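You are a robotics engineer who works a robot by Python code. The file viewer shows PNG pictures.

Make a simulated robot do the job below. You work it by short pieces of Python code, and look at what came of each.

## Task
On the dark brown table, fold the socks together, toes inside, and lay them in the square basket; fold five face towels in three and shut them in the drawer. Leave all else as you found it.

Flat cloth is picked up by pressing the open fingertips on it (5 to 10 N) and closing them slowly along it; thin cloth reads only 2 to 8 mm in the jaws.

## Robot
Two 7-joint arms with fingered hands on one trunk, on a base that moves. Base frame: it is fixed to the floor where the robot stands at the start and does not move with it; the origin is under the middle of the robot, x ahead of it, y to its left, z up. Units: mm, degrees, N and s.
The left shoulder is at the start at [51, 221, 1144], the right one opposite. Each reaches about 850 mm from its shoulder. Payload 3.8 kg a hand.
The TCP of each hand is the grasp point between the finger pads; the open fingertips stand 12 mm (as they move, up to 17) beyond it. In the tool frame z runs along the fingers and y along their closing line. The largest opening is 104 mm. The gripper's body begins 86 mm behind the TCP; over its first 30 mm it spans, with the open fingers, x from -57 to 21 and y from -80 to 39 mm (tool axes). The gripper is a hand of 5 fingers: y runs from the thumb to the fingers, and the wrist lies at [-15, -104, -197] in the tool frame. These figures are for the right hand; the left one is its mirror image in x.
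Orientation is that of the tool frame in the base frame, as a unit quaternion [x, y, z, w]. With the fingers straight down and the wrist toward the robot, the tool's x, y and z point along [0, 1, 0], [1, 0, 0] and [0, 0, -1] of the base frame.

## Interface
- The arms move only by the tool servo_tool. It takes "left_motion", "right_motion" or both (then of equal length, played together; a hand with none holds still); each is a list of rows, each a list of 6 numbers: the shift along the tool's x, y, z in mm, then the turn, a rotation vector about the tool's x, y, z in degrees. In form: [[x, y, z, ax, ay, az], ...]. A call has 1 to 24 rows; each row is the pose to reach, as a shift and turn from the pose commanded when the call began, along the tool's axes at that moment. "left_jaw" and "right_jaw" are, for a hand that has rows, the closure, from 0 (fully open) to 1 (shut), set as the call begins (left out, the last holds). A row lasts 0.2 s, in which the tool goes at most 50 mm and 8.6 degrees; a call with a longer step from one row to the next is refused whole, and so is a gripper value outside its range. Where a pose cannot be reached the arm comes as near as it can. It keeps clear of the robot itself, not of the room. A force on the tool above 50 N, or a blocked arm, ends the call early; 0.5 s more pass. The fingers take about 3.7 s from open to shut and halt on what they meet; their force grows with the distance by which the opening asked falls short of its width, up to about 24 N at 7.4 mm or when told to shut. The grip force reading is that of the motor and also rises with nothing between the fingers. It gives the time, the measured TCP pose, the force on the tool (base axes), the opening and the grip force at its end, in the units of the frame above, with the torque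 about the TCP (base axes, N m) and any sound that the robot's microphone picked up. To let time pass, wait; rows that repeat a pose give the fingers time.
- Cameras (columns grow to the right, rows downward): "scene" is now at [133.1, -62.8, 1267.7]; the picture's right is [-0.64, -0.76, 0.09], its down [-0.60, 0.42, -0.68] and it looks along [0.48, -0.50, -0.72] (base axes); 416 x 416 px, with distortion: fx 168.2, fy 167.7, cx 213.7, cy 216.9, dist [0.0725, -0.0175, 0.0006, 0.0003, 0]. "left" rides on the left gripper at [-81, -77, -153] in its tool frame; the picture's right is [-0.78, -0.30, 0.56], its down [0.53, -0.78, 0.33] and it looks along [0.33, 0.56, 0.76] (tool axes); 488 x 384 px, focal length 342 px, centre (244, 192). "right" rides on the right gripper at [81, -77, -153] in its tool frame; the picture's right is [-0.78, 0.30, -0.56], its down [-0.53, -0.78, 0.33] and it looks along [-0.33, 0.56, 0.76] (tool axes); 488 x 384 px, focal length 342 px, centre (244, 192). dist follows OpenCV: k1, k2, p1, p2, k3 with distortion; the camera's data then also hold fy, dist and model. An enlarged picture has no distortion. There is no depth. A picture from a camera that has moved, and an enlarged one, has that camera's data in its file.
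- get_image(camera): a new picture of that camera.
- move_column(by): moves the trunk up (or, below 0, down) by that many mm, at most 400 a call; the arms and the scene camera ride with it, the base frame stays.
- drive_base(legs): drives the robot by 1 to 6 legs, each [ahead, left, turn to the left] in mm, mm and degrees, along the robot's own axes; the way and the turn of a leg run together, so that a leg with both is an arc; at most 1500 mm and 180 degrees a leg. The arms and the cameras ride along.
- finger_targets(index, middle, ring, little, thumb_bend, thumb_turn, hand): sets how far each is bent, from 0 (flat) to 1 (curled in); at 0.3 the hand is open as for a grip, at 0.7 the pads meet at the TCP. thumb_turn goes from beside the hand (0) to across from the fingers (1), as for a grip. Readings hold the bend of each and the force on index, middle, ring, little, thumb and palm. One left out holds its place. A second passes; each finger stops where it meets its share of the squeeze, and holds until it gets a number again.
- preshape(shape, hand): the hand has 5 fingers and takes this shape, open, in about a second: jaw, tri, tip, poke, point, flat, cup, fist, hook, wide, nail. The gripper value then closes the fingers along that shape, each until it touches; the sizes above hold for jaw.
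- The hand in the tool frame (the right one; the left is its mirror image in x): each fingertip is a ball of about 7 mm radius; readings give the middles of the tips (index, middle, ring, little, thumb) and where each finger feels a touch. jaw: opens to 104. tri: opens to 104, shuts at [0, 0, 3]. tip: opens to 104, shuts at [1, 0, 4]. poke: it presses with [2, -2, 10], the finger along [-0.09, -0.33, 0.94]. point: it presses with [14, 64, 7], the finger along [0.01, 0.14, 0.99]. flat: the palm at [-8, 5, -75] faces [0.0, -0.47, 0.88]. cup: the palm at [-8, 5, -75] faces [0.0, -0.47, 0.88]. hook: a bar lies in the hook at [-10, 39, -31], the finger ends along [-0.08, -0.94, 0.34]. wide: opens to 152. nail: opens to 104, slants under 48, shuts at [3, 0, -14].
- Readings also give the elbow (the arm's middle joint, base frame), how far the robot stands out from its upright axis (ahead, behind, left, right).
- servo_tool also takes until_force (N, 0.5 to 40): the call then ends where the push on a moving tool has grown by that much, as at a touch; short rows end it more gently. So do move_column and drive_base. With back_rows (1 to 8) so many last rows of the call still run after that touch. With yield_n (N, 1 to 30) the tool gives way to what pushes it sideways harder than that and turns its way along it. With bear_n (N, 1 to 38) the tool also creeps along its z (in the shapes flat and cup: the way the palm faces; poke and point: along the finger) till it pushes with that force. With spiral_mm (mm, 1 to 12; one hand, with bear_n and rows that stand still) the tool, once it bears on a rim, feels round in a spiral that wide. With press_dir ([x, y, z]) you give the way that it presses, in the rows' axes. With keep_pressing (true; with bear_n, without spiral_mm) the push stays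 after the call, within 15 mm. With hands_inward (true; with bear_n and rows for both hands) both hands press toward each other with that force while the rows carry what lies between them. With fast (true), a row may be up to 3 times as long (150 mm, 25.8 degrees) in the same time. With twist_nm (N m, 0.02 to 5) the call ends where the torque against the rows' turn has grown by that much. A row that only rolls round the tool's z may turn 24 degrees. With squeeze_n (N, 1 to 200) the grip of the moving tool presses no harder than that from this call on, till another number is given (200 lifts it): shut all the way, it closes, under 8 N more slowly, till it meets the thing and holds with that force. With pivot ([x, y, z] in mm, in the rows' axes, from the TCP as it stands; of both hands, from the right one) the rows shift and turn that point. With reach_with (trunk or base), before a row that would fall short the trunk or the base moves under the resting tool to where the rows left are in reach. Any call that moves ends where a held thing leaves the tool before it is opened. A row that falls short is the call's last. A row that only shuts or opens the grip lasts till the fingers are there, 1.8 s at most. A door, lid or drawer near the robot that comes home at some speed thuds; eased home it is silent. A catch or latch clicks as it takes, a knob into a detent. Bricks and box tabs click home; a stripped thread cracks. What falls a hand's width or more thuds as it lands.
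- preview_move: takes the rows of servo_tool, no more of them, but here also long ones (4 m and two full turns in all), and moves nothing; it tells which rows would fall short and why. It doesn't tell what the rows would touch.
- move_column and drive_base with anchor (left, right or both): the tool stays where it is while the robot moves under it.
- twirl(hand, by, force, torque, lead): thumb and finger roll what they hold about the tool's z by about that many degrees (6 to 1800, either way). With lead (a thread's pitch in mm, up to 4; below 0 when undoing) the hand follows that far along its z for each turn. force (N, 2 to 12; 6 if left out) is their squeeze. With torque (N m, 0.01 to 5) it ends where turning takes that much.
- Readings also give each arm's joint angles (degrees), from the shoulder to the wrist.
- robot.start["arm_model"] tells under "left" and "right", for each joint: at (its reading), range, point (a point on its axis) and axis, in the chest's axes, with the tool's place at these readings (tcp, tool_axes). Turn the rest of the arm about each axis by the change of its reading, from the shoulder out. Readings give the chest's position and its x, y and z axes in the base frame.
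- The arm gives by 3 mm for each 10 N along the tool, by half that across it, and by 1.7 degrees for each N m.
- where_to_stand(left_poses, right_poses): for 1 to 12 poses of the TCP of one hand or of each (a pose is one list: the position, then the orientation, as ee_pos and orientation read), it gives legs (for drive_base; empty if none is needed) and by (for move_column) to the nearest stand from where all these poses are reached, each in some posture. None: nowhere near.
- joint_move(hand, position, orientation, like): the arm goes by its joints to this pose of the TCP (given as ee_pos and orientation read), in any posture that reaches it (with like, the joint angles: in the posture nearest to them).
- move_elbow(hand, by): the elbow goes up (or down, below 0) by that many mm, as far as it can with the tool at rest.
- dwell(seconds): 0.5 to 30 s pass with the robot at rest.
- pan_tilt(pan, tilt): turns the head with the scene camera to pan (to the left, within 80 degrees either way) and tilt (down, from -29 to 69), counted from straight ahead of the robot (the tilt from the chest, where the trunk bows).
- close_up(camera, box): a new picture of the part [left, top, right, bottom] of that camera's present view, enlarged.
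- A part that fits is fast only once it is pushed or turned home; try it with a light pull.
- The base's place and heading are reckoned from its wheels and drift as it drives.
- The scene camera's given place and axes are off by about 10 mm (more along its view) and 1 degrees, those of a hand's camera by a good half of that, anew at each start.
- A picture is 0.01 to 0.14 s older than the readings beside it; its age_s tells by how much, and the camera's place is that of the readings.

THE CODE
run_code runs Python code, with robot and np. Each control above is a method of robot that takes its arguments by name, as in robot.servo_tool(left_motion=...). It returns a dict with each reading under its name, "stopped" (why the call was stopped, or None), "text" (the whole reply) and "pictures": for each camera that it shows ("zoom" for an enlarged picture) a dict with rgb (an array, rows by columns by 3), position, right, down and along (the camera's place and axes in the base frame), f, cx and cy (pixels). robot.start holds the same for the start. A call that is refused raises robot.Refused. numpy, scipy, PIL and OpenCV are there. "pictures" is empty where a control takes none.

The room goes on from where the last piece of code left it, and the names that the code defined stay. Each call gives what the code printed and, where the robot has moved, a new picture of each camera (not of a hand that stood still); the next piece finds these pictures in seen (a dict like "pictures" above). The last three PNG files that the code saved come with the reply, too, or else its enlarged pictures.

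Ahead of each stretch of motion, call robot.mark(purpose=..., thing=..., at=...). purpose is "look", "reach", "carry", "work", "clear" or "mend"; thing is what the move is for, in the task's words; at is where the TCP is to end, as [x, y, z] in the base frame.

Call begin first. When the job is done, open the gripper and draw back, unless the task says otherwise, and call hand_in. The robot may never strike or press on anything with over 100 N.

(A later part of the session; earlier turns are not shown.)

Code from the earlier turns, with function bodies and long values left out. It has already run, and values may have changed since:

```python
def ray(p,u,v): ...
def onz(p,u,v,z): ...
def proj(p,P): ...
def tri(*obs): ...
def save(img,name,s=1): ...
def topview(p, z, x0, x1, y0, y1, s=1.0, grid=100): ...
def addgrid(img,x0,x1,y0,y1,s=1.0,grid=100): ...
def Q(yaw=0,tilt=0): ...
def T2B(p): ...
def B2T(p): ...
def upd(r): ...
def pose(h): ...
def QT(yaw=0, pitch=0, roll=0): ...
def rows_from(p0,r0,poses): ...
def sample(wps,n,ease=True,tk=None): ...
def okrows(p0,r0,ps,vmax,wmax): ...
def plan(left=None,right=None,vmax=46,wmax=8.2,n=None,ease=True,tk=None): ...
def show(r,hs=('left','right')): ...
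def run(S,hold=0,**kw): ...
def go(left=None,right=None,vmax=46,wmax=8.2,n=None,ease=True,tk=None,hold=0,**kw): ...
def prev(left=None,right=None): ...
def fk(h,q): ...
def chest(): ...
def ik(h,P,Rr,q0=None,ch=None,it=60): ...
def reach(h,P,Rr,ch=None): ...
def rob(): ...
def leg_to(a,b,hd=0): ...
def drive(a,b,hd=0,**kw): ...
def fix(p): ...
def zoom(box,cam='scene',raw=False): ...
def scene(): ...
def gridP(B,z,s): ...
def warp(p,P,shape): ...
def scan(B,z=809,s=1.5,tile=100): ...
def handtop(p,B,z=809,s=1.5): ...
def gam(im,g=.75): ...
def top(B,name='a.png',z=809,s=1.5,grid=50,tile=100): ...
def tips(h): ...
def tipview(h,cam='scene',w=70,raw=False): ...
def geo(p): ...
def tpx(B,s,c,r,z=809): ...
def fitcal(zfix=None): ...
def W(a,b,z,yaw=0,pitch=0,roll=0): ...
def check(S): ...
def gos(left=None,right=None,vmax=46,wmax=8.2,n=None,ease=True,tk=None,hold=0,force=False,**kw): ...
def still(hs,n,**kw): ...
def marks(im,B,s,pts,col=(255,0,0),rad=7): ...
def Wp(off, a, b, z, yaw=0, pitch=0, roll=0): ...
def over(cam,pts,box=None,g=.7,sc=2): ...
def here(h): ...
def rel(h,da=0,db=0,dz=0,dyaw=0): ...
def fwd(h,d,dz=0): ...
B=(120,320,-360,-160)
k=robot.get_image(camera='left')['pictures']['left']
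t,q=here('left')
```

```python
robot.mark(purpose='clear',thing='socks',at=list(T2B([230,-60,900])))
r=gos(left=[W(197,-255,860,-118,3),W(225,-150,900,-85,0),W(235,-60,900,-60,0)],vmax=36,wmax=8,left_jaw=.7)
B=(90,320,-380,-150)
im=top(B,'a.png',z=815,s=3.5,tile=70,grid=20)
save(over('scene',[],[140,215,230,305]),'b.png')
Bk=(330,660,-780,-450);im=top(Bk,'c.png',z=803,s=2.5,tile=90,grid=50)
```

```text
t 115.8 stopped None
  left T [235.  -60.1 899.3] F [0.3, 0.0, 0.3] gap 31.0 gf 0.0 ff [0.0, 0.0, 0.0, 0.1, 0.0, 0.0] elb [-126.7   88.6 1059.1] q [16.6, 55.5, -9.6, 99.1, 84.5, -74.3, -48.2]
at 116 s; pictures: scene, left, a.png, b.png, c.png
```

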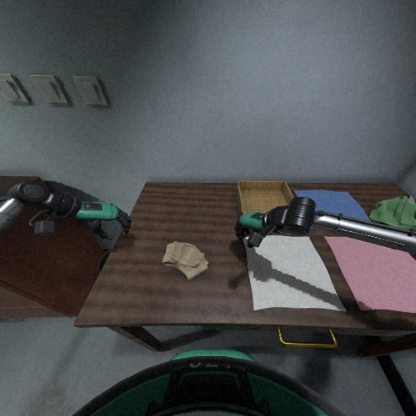

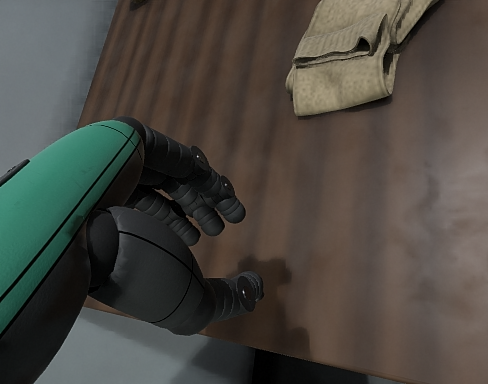

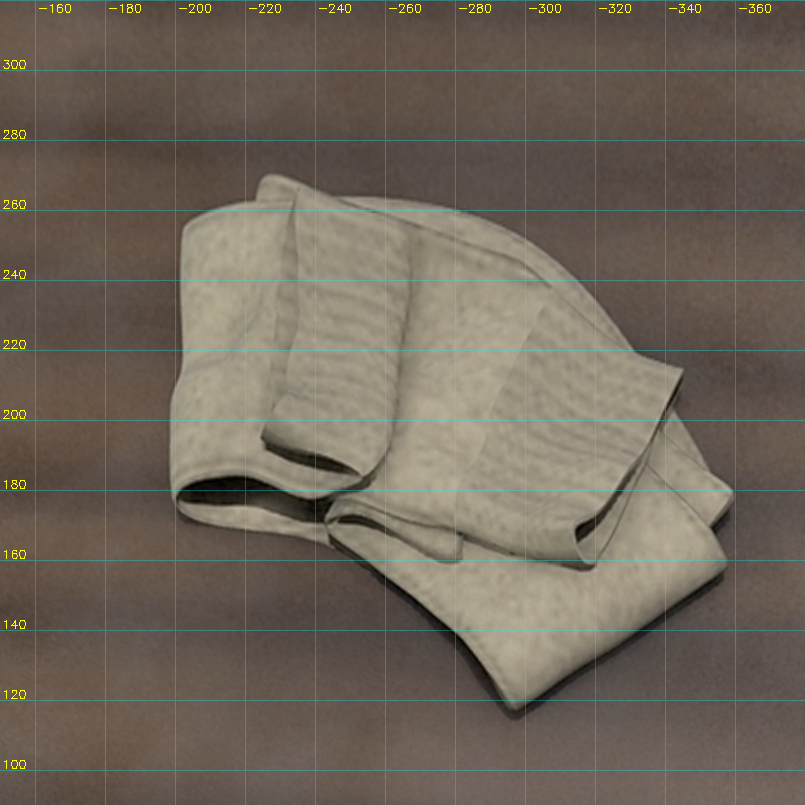

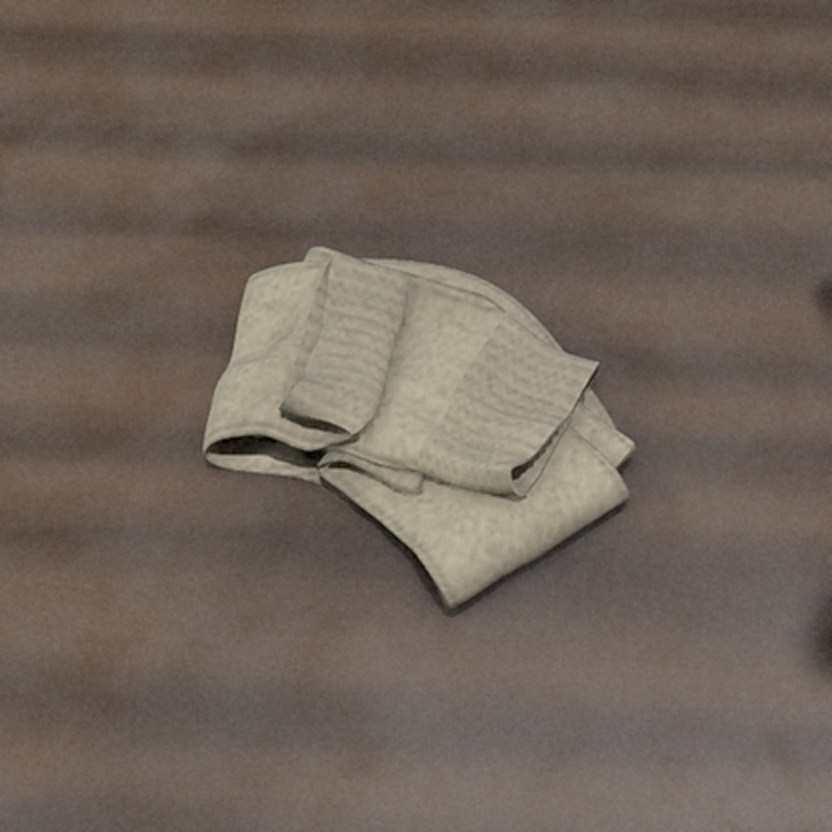

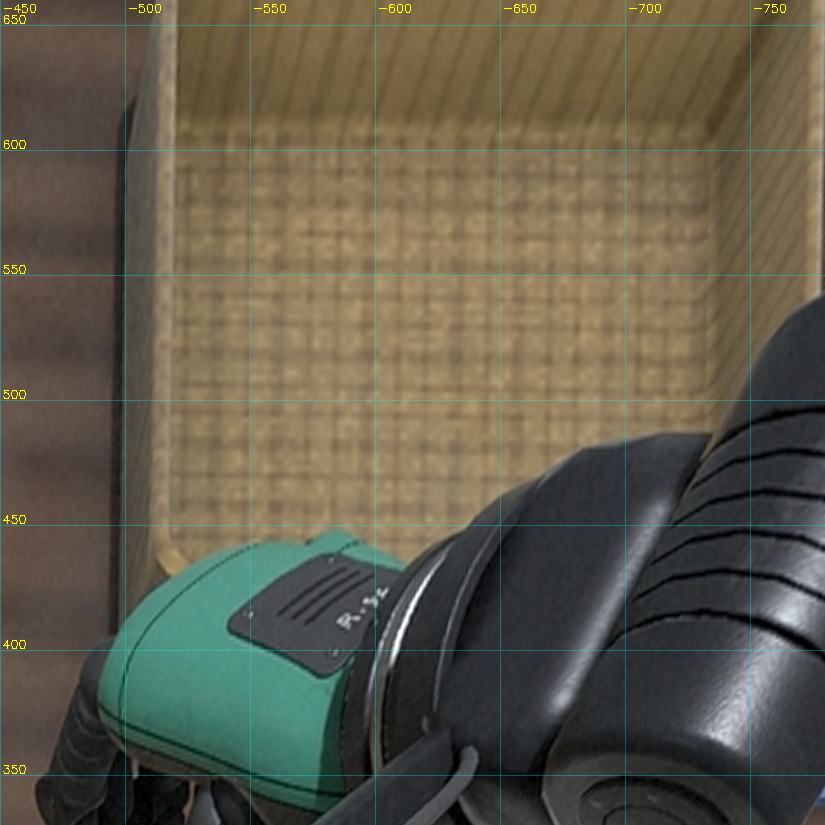

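```python
robot.mark(purpose='mend',thing='turned-back cuff of the outer sock',at=list(T2B([220,-238,830])))
r=gos(right=[W(215,-330,885,68,6),W(220,-240,852,88,10)],vmax=36,wmax=7,right_jaw=.75)
t=tips('right');t[:,2]=832
save(over('right',list(t[[0,1,2,4]]),[60,110,380,384]),'a.png')
B=(120,320,-360,-160)
k=robot.get_image(camera='right')['pictures']['right']
save(marks(addgrid(gam(handtop(k,B,z=830,s=4)),*B,s=4,grid=20),B,4,t),'b.png')
```

```text
t 118.4 stopped None
  right T [ 220.3 -239.6  852.4] F [-0.4, 0.3, -0.3] gap 27.8 gf 0.1 ff [0.0, 0.1, 0.0, 0.0, 0.0, 0.0] elb [  58.2 -654.4 1080.1] q [64.4, 17.9, -82.7, 81.0, 89.7, -42.5, -38.3]
at 118 s; pictures: scene, right, a.png, b.png
```

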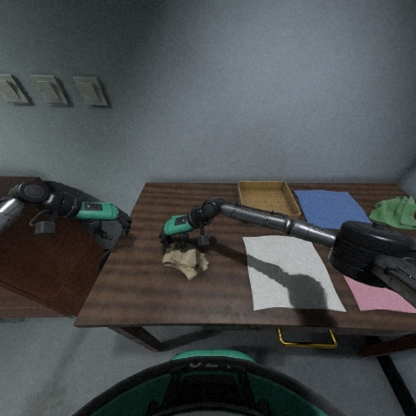

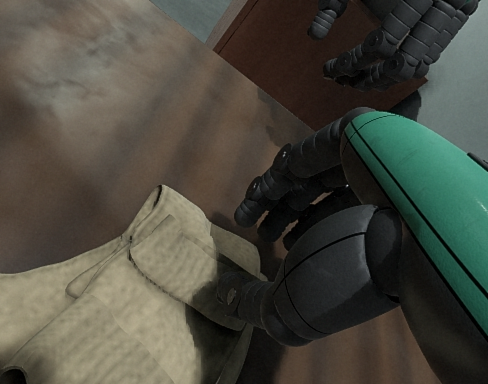

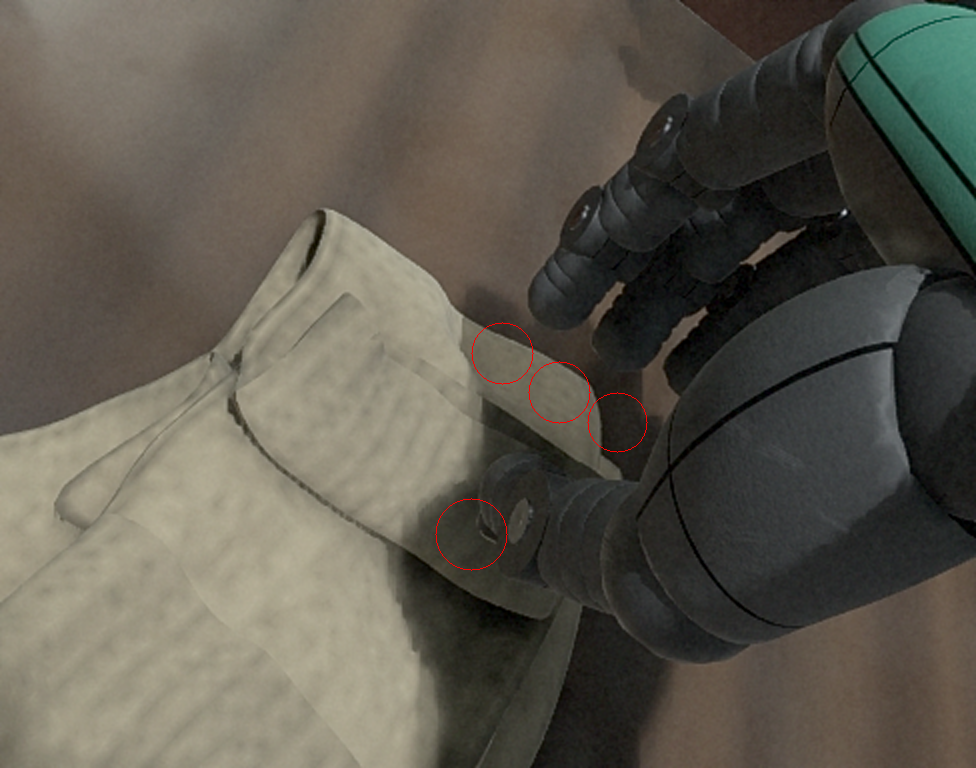

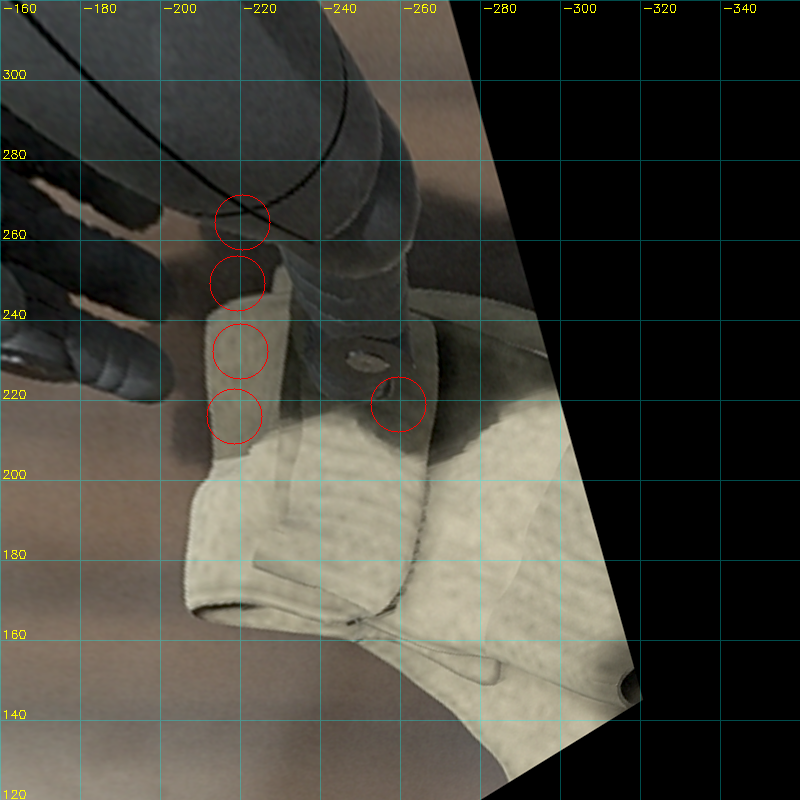

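```python
r=gos(right=[W(207,-238,838,88,9),W(206,-238,825,88,9)],vmax=10)
r=still(['right'],6,bear_n=2.5)
save(over('right',[],[60,110,380,384]),'a.png')
r=gos(right=[fwd('right',-13)],n=5,ease=False,hold=2,right_jaw=1.0)
save(over('right',[],[60,110,380,384]),'b.png')
t,q=here('right')
r=gos(right=[W(t[0]-2,t[1]-10,t[2]+22,86,10)],vmax=9)
save(over('scene',[],[140,215,230,305]),'c.png')
```

```text
t 119.4 stopped None
  right T [ 206.6 -238.7  825.9] F [0.1, -0.1, 1.2] gap 27.8 gf 0.0 ff [0.0, 0.0, 0.0, 0.0, 0.0, 0.1] elb [  55.6 -651.9 1073. ] q [63.5, 17.5, -85.8, 80.9, 88.0, -40.1, -37.4]
t 121.0 stopped None
  right T [ 207.1 -238.4  825.3] F [0.1, -0.2, 2.3] gap 27.3 gf 0.0 ff [0.0, 0.1, 0.0, 0.1, 0.0, 0.0] elb [  55.4 -650.7 1072.9] q [63.4, 17.4, -85.8, 80.7, 88.0, -40.1, -37.5]
t 123.3 stopped None
  right T [ 205.7 -251.3  824.7] F [-0.4, 0.5, 0.0] gap 5.5 gf 23.7 ff [0.1, 0.0, 0.1, 0.0, 0.0, 0.0] elb [  53.  -662.6 1072.9] q [63.0, 19.7, -85.4, 82.7, 88.3, -40.2, -38.2]
t 125.1 stopped None
  right T [ 203.6 -261.6  846.2] F [-0.4, 0.3, -0.4] gap 1.4 gf 23.6 ff [0.0, 0.0, 0.1, 0.0, 0.0, 0.0] elb [  49.8 -682.7 1078.8] q [63.8, 23.6, -84.5, 88.4, 86.6, -39.8, -33.6]
at 125 s; pictures: scene, right, a.png, b.png, c.png
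```

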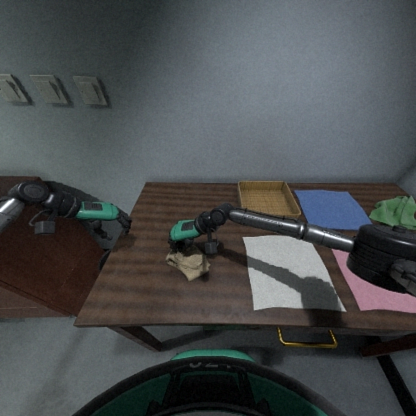

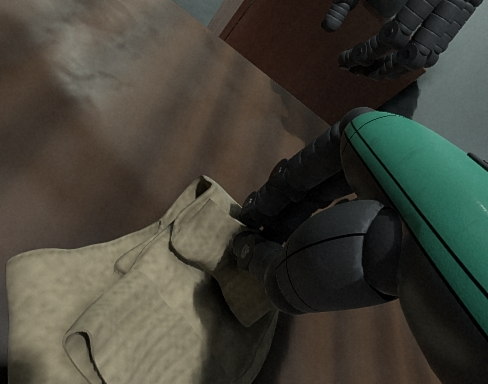

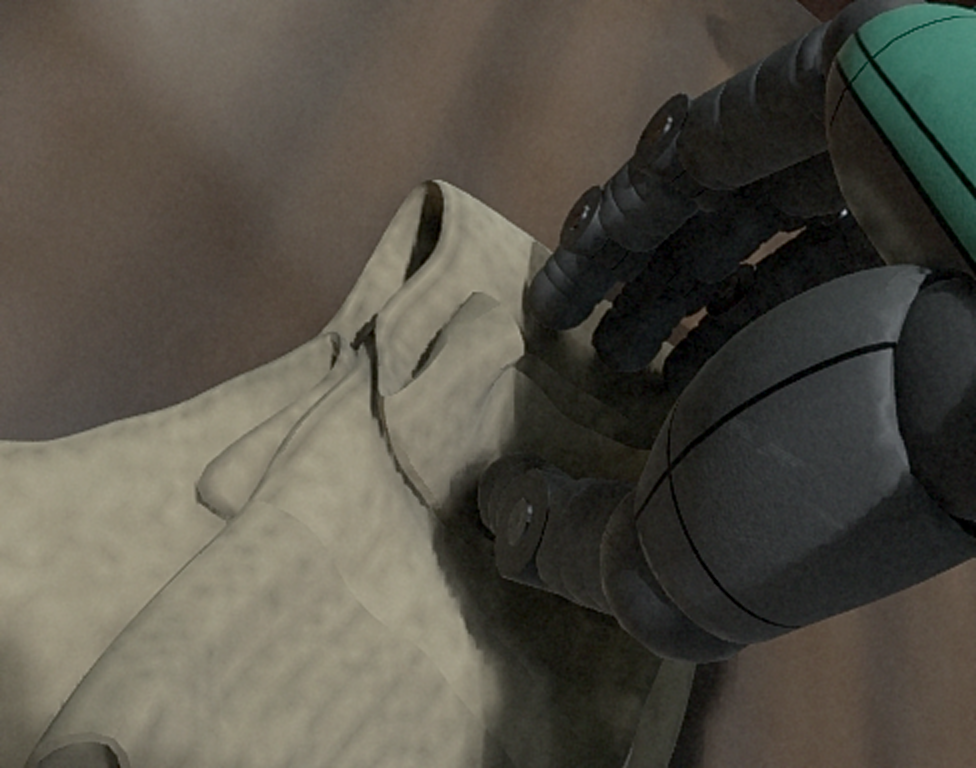

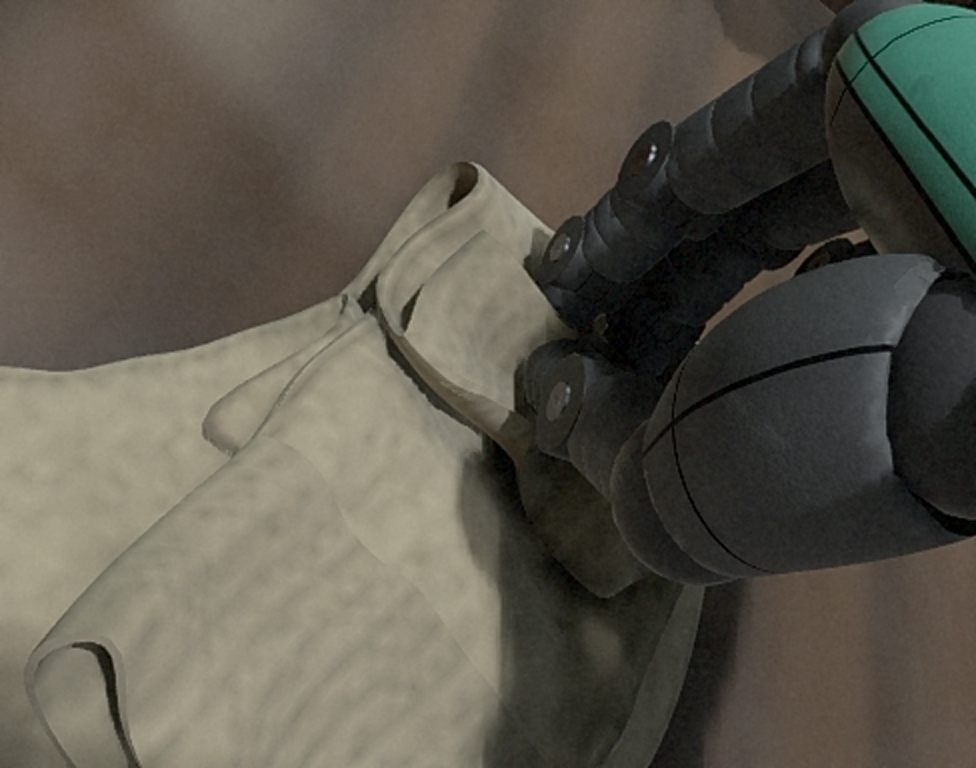

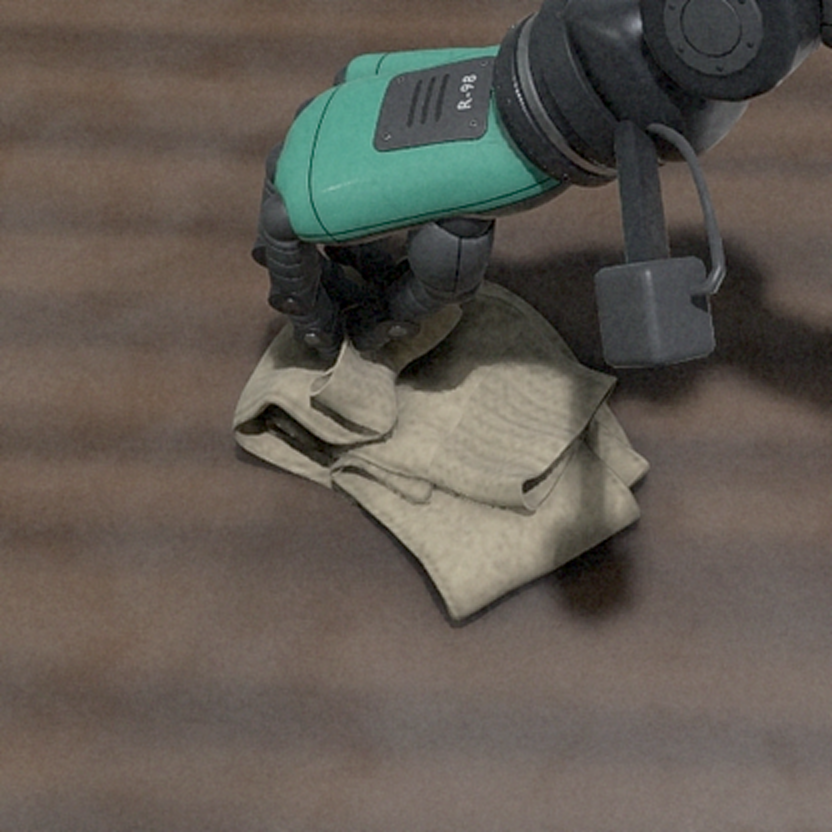

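```python
r=gos(right=[W(198,-280,852,80,18),W(190,-298,845,74,25)],vmax=10,wmax=4)
save(over('right',[],[60,110,380,384]),'b.png')
save(over('scene',[],[140,215,230,305]),'c.png')
save(over('left',[],[250,0,488,187]),'a.png')
```

```text
t 126.7 stopped None
  right T [ 189.9 -298.   845.2] F [-0.2, 0.0, -0.1] gap 1.4 gf 24.2 ff [0.1, 0.1, 0.0, 0.1, 0.1, 0.1] elb [  -2.7 -750.5 1061. ] q [53.5, 38.4, -82.7, 101.7, 81.4, -18.7, -29.3]
at 129 s; pictures: scene, right, b.png, c.png, a.png
```

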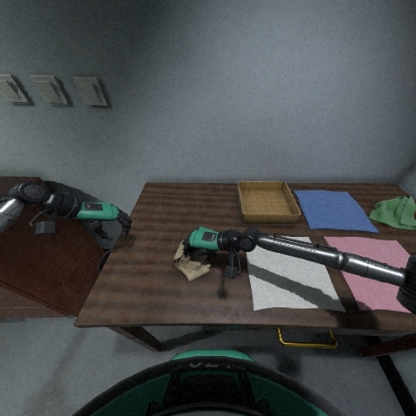

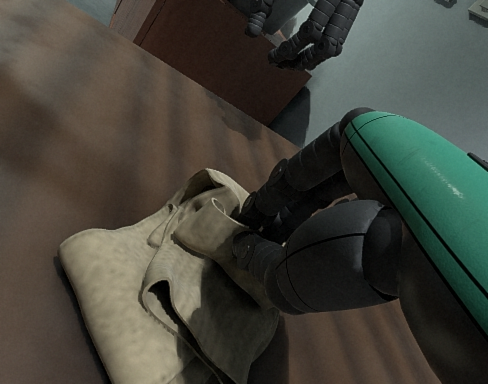

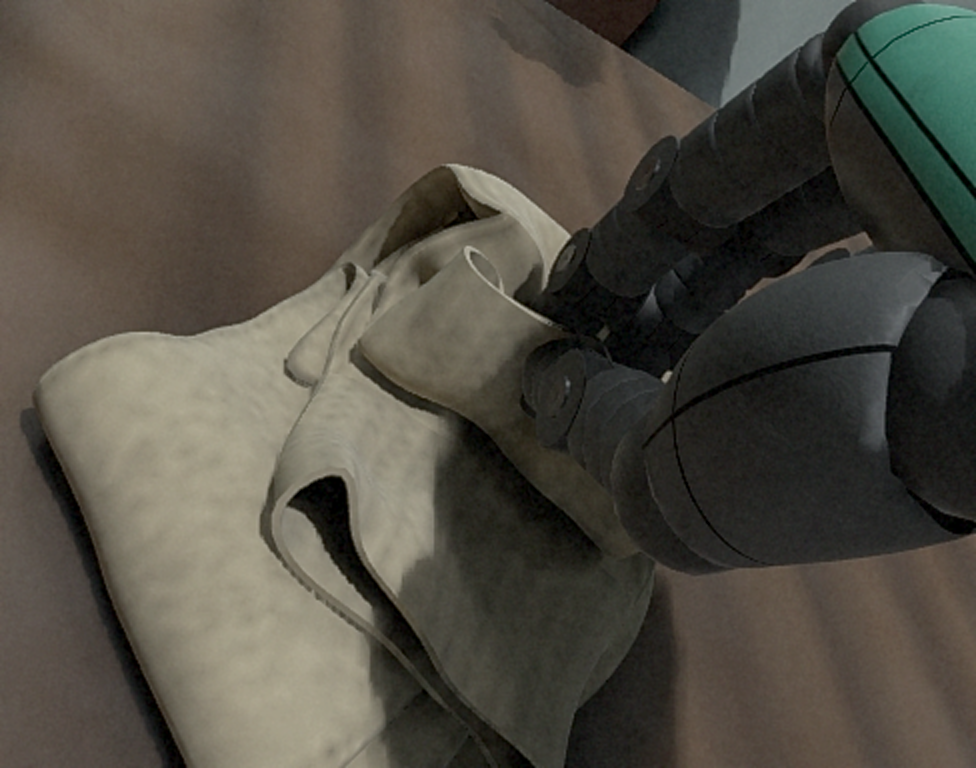

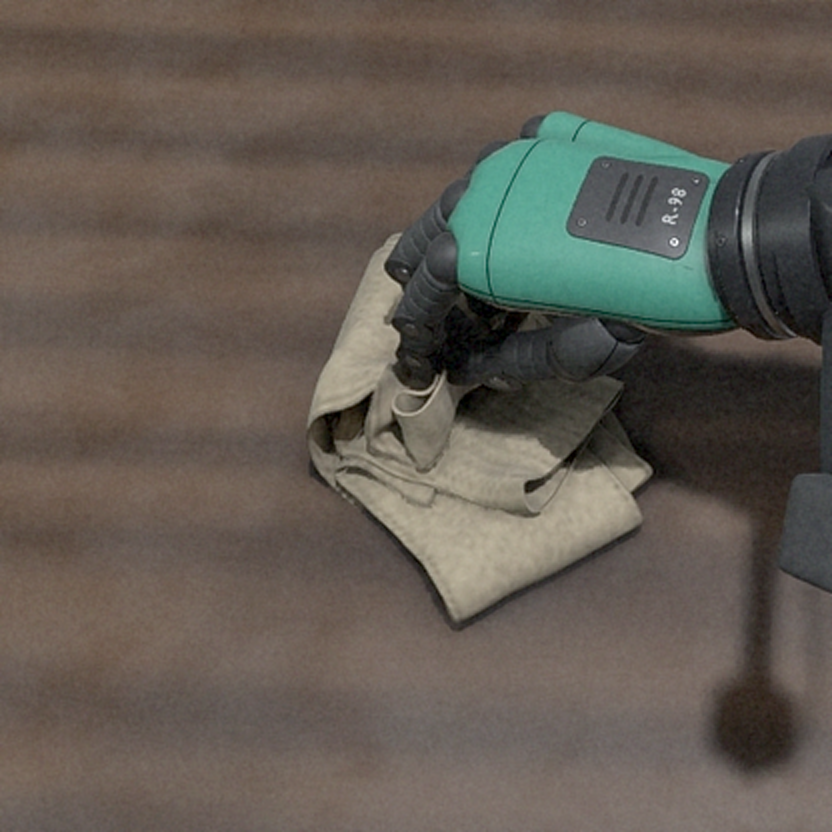

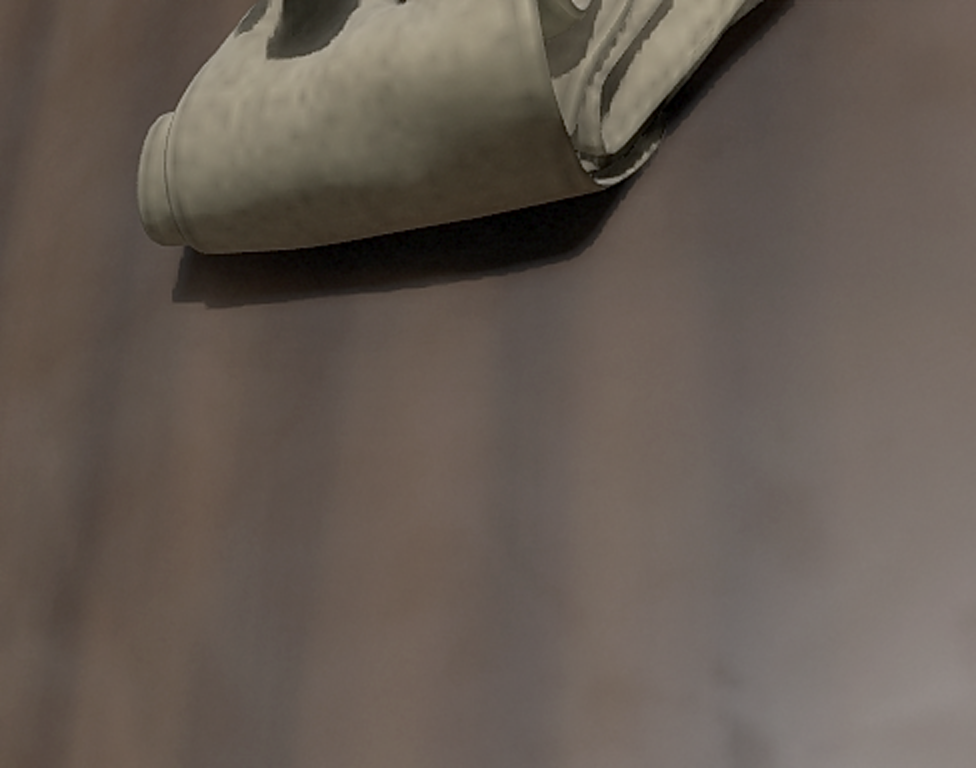

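```python
r=gos(right=[W(195,-280,843,76,8)],vmax=8,wmax=5)
r=gos(right=[W(191,-296,844,76,3)],n=5,ease=False,right_jaw=.7)
save(over('right',[],[60,110,380,384]),'a.png')
r=gos(right=[W(182,-332,845,76,3),W(182,-340,880,70,0)],vmax=12)
save(over('right',[],[0,60,380,384]),'b.png')
save(over('scene',[],[140,215,230,305]),'c.png')
```

```text
t 132.4 stopped None
  right T [ 194.8 -279.8  843.3] F [-0.5, 0.3, -0.3] gap 1.4 gf 24.5 ff [0.0, 0.0, 0.1, 0.0, 0.0, 0.1] elb [  37.9 -704.4 1074.8] q [61.6, 28.2, -84.4, 97.1, 68.1, -39.2, -10.9]
t 134.0 stopped None
  right T [ 191.7 -296.   843.8] F [-0.4, 0.2, 0.0] gap 32.5 gf 0.1 ff [0.1, 0.1, 0.0, 0.1, 0.0, 0.1] elb [  41.6 -706.8 1083.1] q [63.4, 28.7, -85.0, 98.3, 67.4, -44.4, -8.7]
t 137.2 stopped None
  right T [ 181.4 -340.1  879.7] F [-0.5, 0.6, -0.7] gap 32.5 gf 0.1 ff [0.0, 0.0, 0.0, 0.0, 0.1, 0.1] elb [  29.7 -744.9 1104.2] q [66.2, 37.2, -83.5, 109.5, 64.3, -50.4, 2.1]
at 137 s; pictures: scene, right, a.png, b.png, c.png
```

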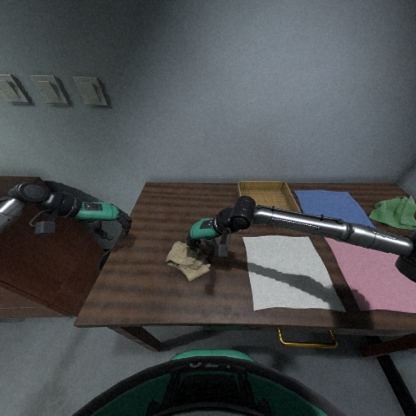

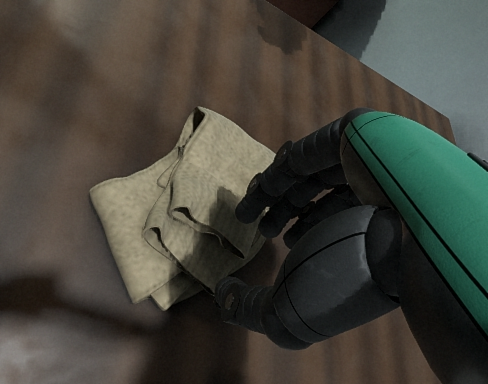

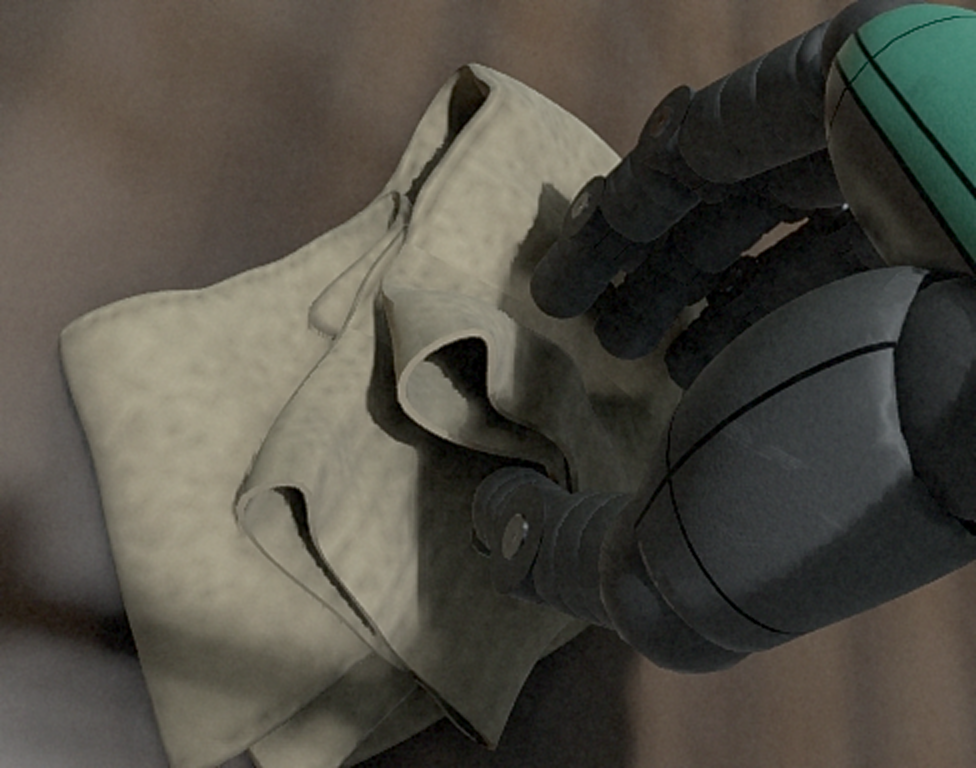

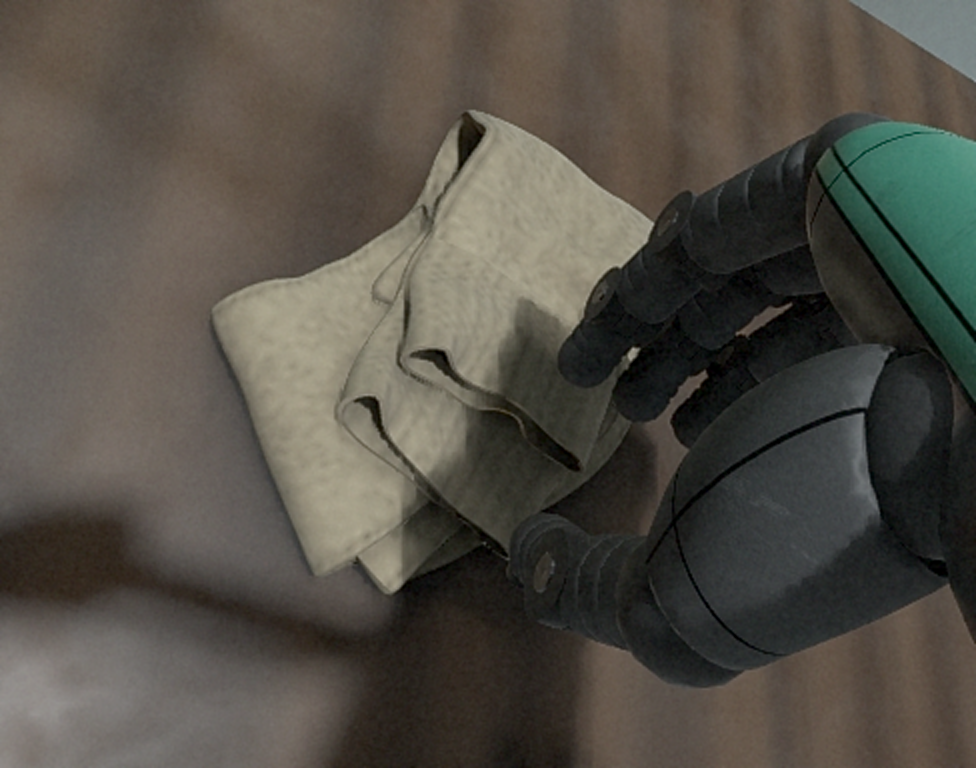

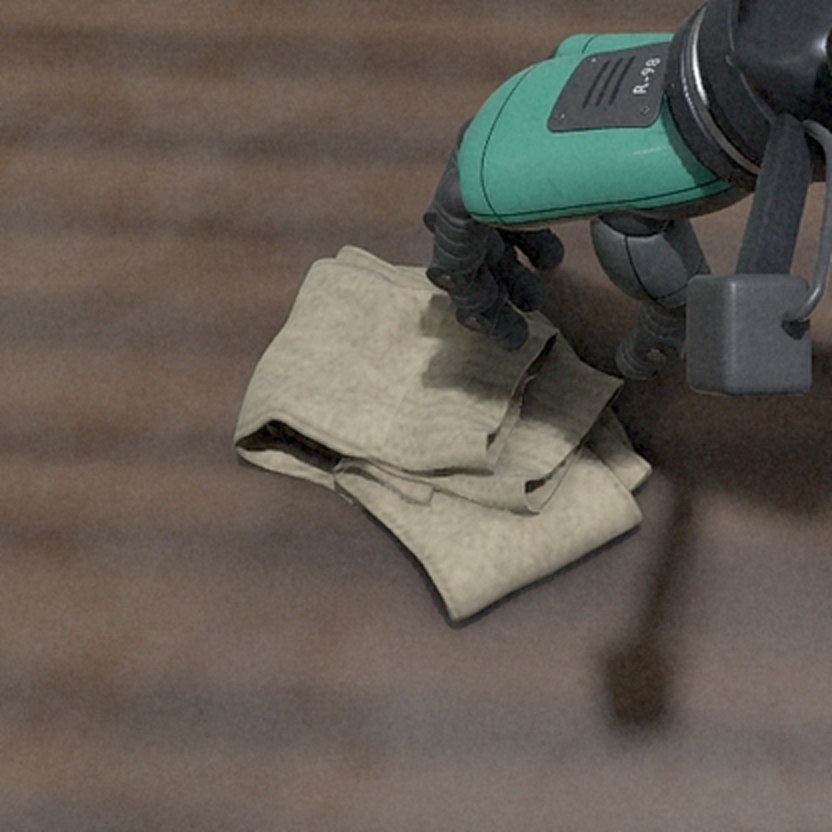

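```python
robot.mark(purpose='reach',thing='folded socks',at=list(T2B([203,-277,812])))
r=upd(robot.preshape(shape='wide',hand='right'));print(r['right_fingertips'],r['right_finger_gap'])
r=gos(right=[W(196,-300,878,15,0),W(203,-278,850,-24,0)],vmax=30,wmax=8,right_jaw=.2)
print(r['right_fingertips'])
t=tips('right');t[:,2]=806
B=(110,310,-380,-180)
k=robot.get_image(camera='right')['pictures']['right']
save(marks(addgrid(gam(handtop(k,B,z=808,s=4)),*B,s=4,grid=20),B,4,t),'b.png')
im=scan(B,808,4,70);save(marks(addgrid(gam(im),*B,s=4,grid=20),B,4,t),'a.png')
prev(right=[W(203,-278,811,-24),W(300,-450,930,-10),W(465,-600,920,0),W(475,-610,822,0)])
```

```text
[[5.9, 81.5, -13.1], [-10.8, 77.8, -9.1], [-28.0, 78.1, -12.6], [-45.7, 72.5, -32.4], [-1.7, -82.1, -13.0]] 146.4
t 141.5 stopped None
  right T [ 202.9 -278.   850.5] F [-0.4, 0.4, -0.3] gap 123.0 gf 0.1 ff [0.0, 0.1, 0.0, 0.0, 0.1, 0.1] elb [  28.  -570.6 1026.7] q [51.9, 1.4, -78.5, 89.6, 10.5, -104.6, 97.6]
[[5.9, 66.7, -2.3], [-11.4, 67.8, -2.0], [-28.4, 69.4, -5.0], [-43.8, 65.7, -25.5], [0.5, -68.0, -3.6]]
every row is in reach
right fingertips at the last pose, as now bent (base frame): [[1011.0, -671.0, 825.0], [1009.0, -688.0, 825.0], [1006.0, -705.0, 828.0], [999.0, -720.0, 848.0], [878.0, -650.0, 827.0]]
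at 141 s; pictures: scene, right, b.png, a.png
```

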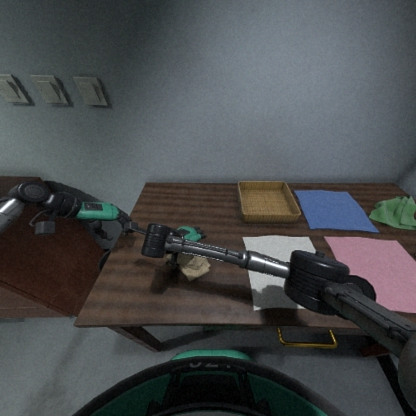

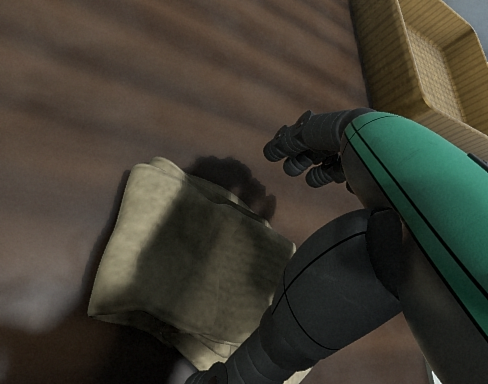

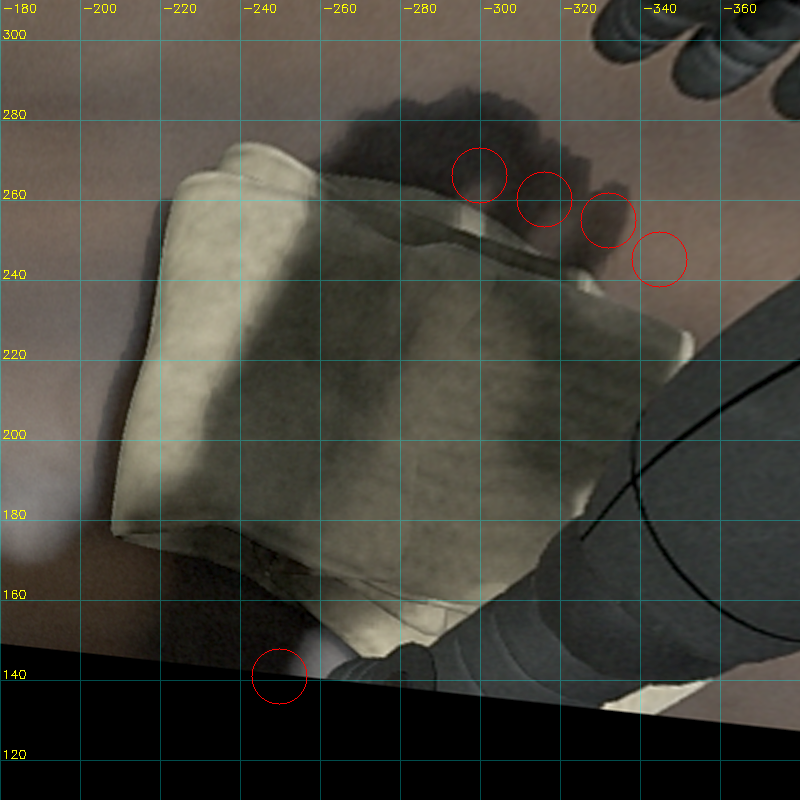

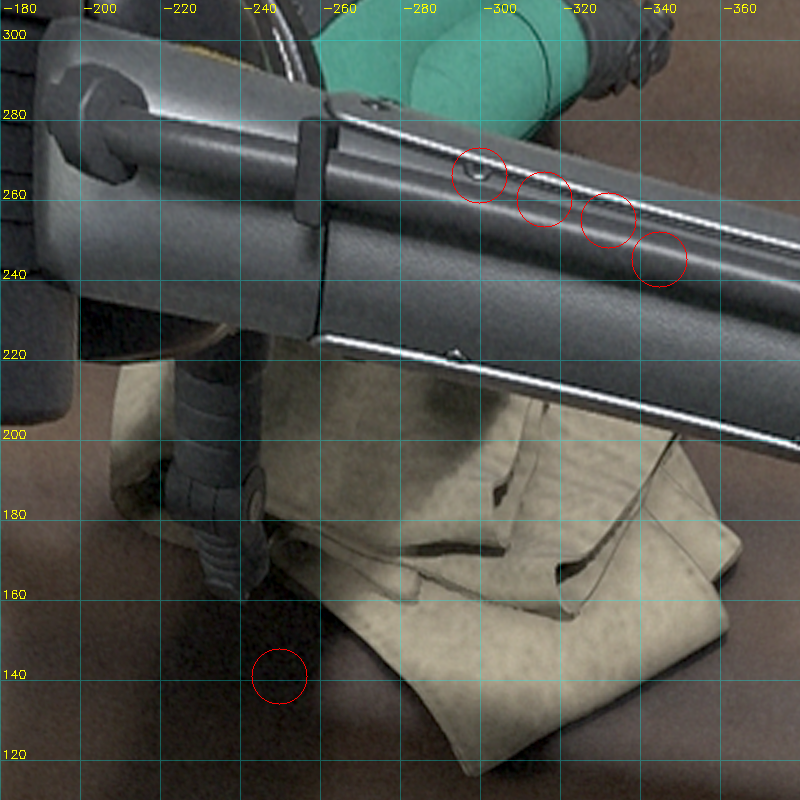

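```python
r=gos(right=[W(207,-277,825,-24,0),W(207,-277,811.5,-24,0)],vmax=12)
r=still(['right'],14,bear_n=3,right_jaw=.8,squeeze_n=5)
print(r['right_fingertips'])
save(over('right',[],[60,110,380,384]),'a.png')
save(over('scene',[],[140,215,230,305]),'b.png')
save(over('left',[],[250,0,488,187]),'c.png')
```

```text
t 142.6 stopped None
  right T [ 207.6 -276.6  811.7] F [-0.5, 0.4, -0.2] gap 123.0 gf 0.1 ff [0.0, 0.0, 0.0, 0.0, 0.0, 0.1] elb [  22.2 -567.8 1019.7] q [50.5, 0.9, -81.1, 84.2, 9.5, -99.0, 99.3]
t 147.3 stopped None
  right T [ 208.  -276.9  813.4] F [0.5, -0.9, 4.4] gap 15.7 gf 0.5 ff [4.5, 0.0, 0.1, 0.1, 0.0, 0.1] elb [  22.2 -567.8 1019.7] q [50.6, 0.9, -81.0, 84.3, 9.3, -99.1, 99.4]
[[6.5, 14.0, 4.4], [-11.3, 12.9, 3.7], [-28.2, 7.7, 0.2], [-42.7, 9.3, -12.3], [0.4, -22.7, 3.3]]
at 148 s; pictures: scene, right, a.png, b.png, c.png
```

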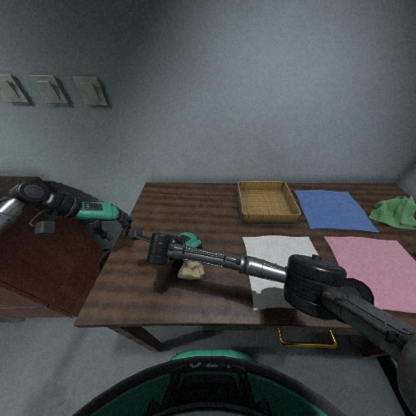

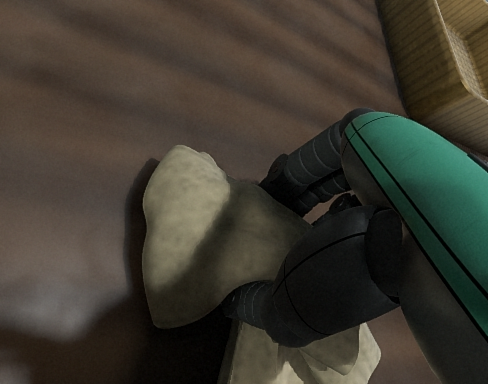

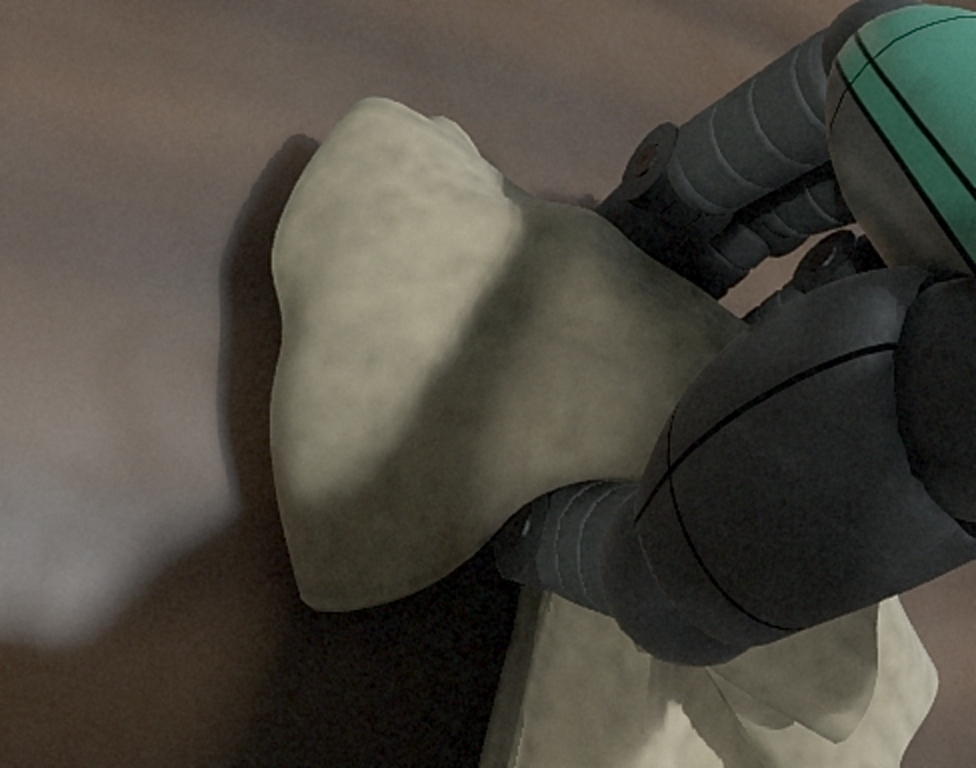

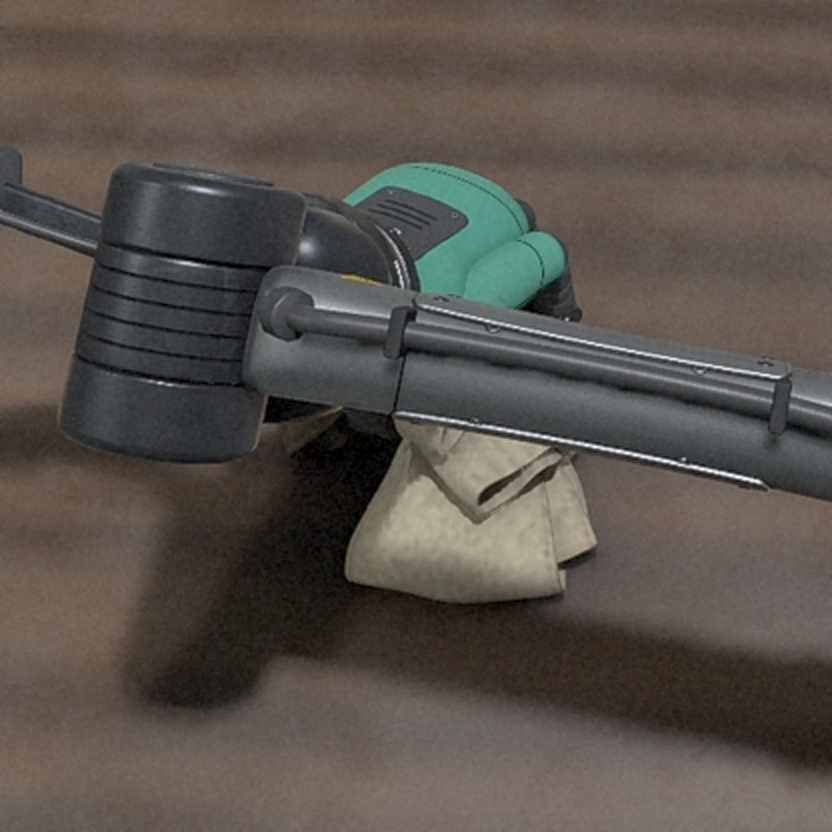

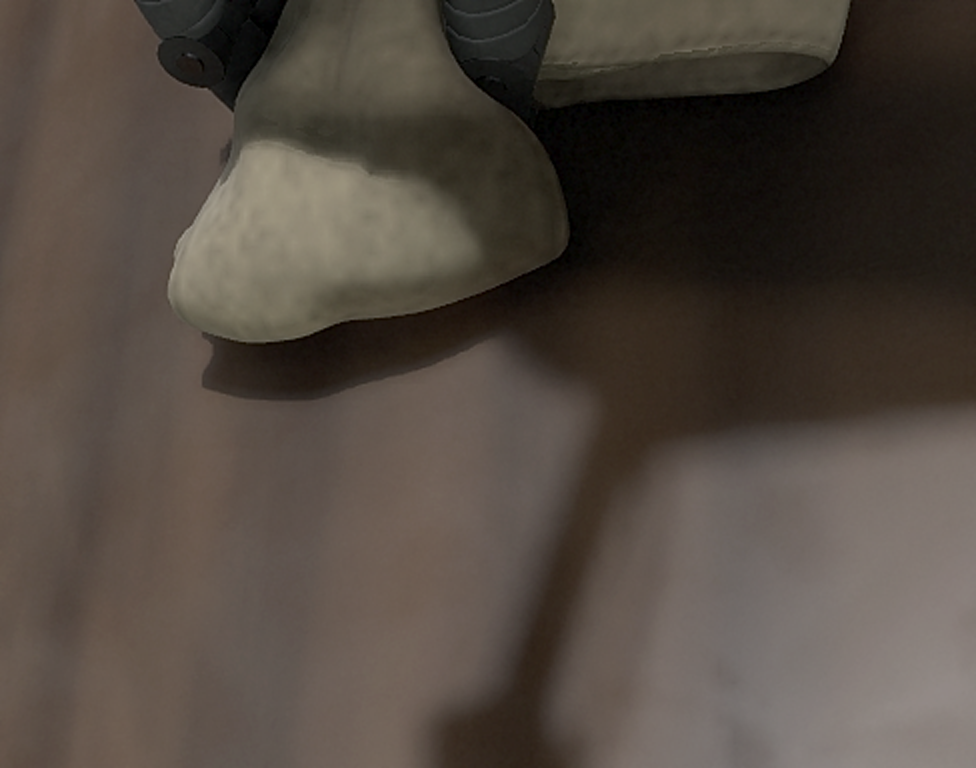

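```python
r=still(['right'],3,right_jaw=1.0,squeeze_n=5)
robot.mark(purpose='carry',thing='folded socks to the square basket',at=list(T2B([478,-608,820])))
r=gos(right=[W(215,-285,865,-22,0)],vmax=14)
save(over('right',[],[60,110,380,384]),'a.png')
save(over('scene',[],[140,205,230,295]),'b.png')
Bk=(330,660,-780,-450);im=top(Bk,'c.png',z=803,s=2.5,tile=90,grid=50)
```

```text
t 148.5 stopped None
  right T [ 208.  -276.7  812.6] F [0.7, 0.0, 2.4] gap 12.5 gf 5.1 ff [2.1, 0.0, 0.0, 0.1, 0.0, 0.0] elb [  22.2 -567.8 1019.7] q [50.5, 0.9, -81.1, 84.3, 9.4, -99.0, 99.3]
t 150.3 stopped None
  right T [ 214.2 -285.4  863.8] F [-0.4, 0.6, -0.7] gap 11.3 gf 4.7 ff [0.1, 0.0, 0.0, 0.0, 0.0, 0.0] elb [  34.7 -577.6 1032. ] q [53.5, 2.9, -77.3, 91.0, 11.7, -104.4, 94.6]
at 153 s; pictures: scene, right, a.png, b.png, c.png
```

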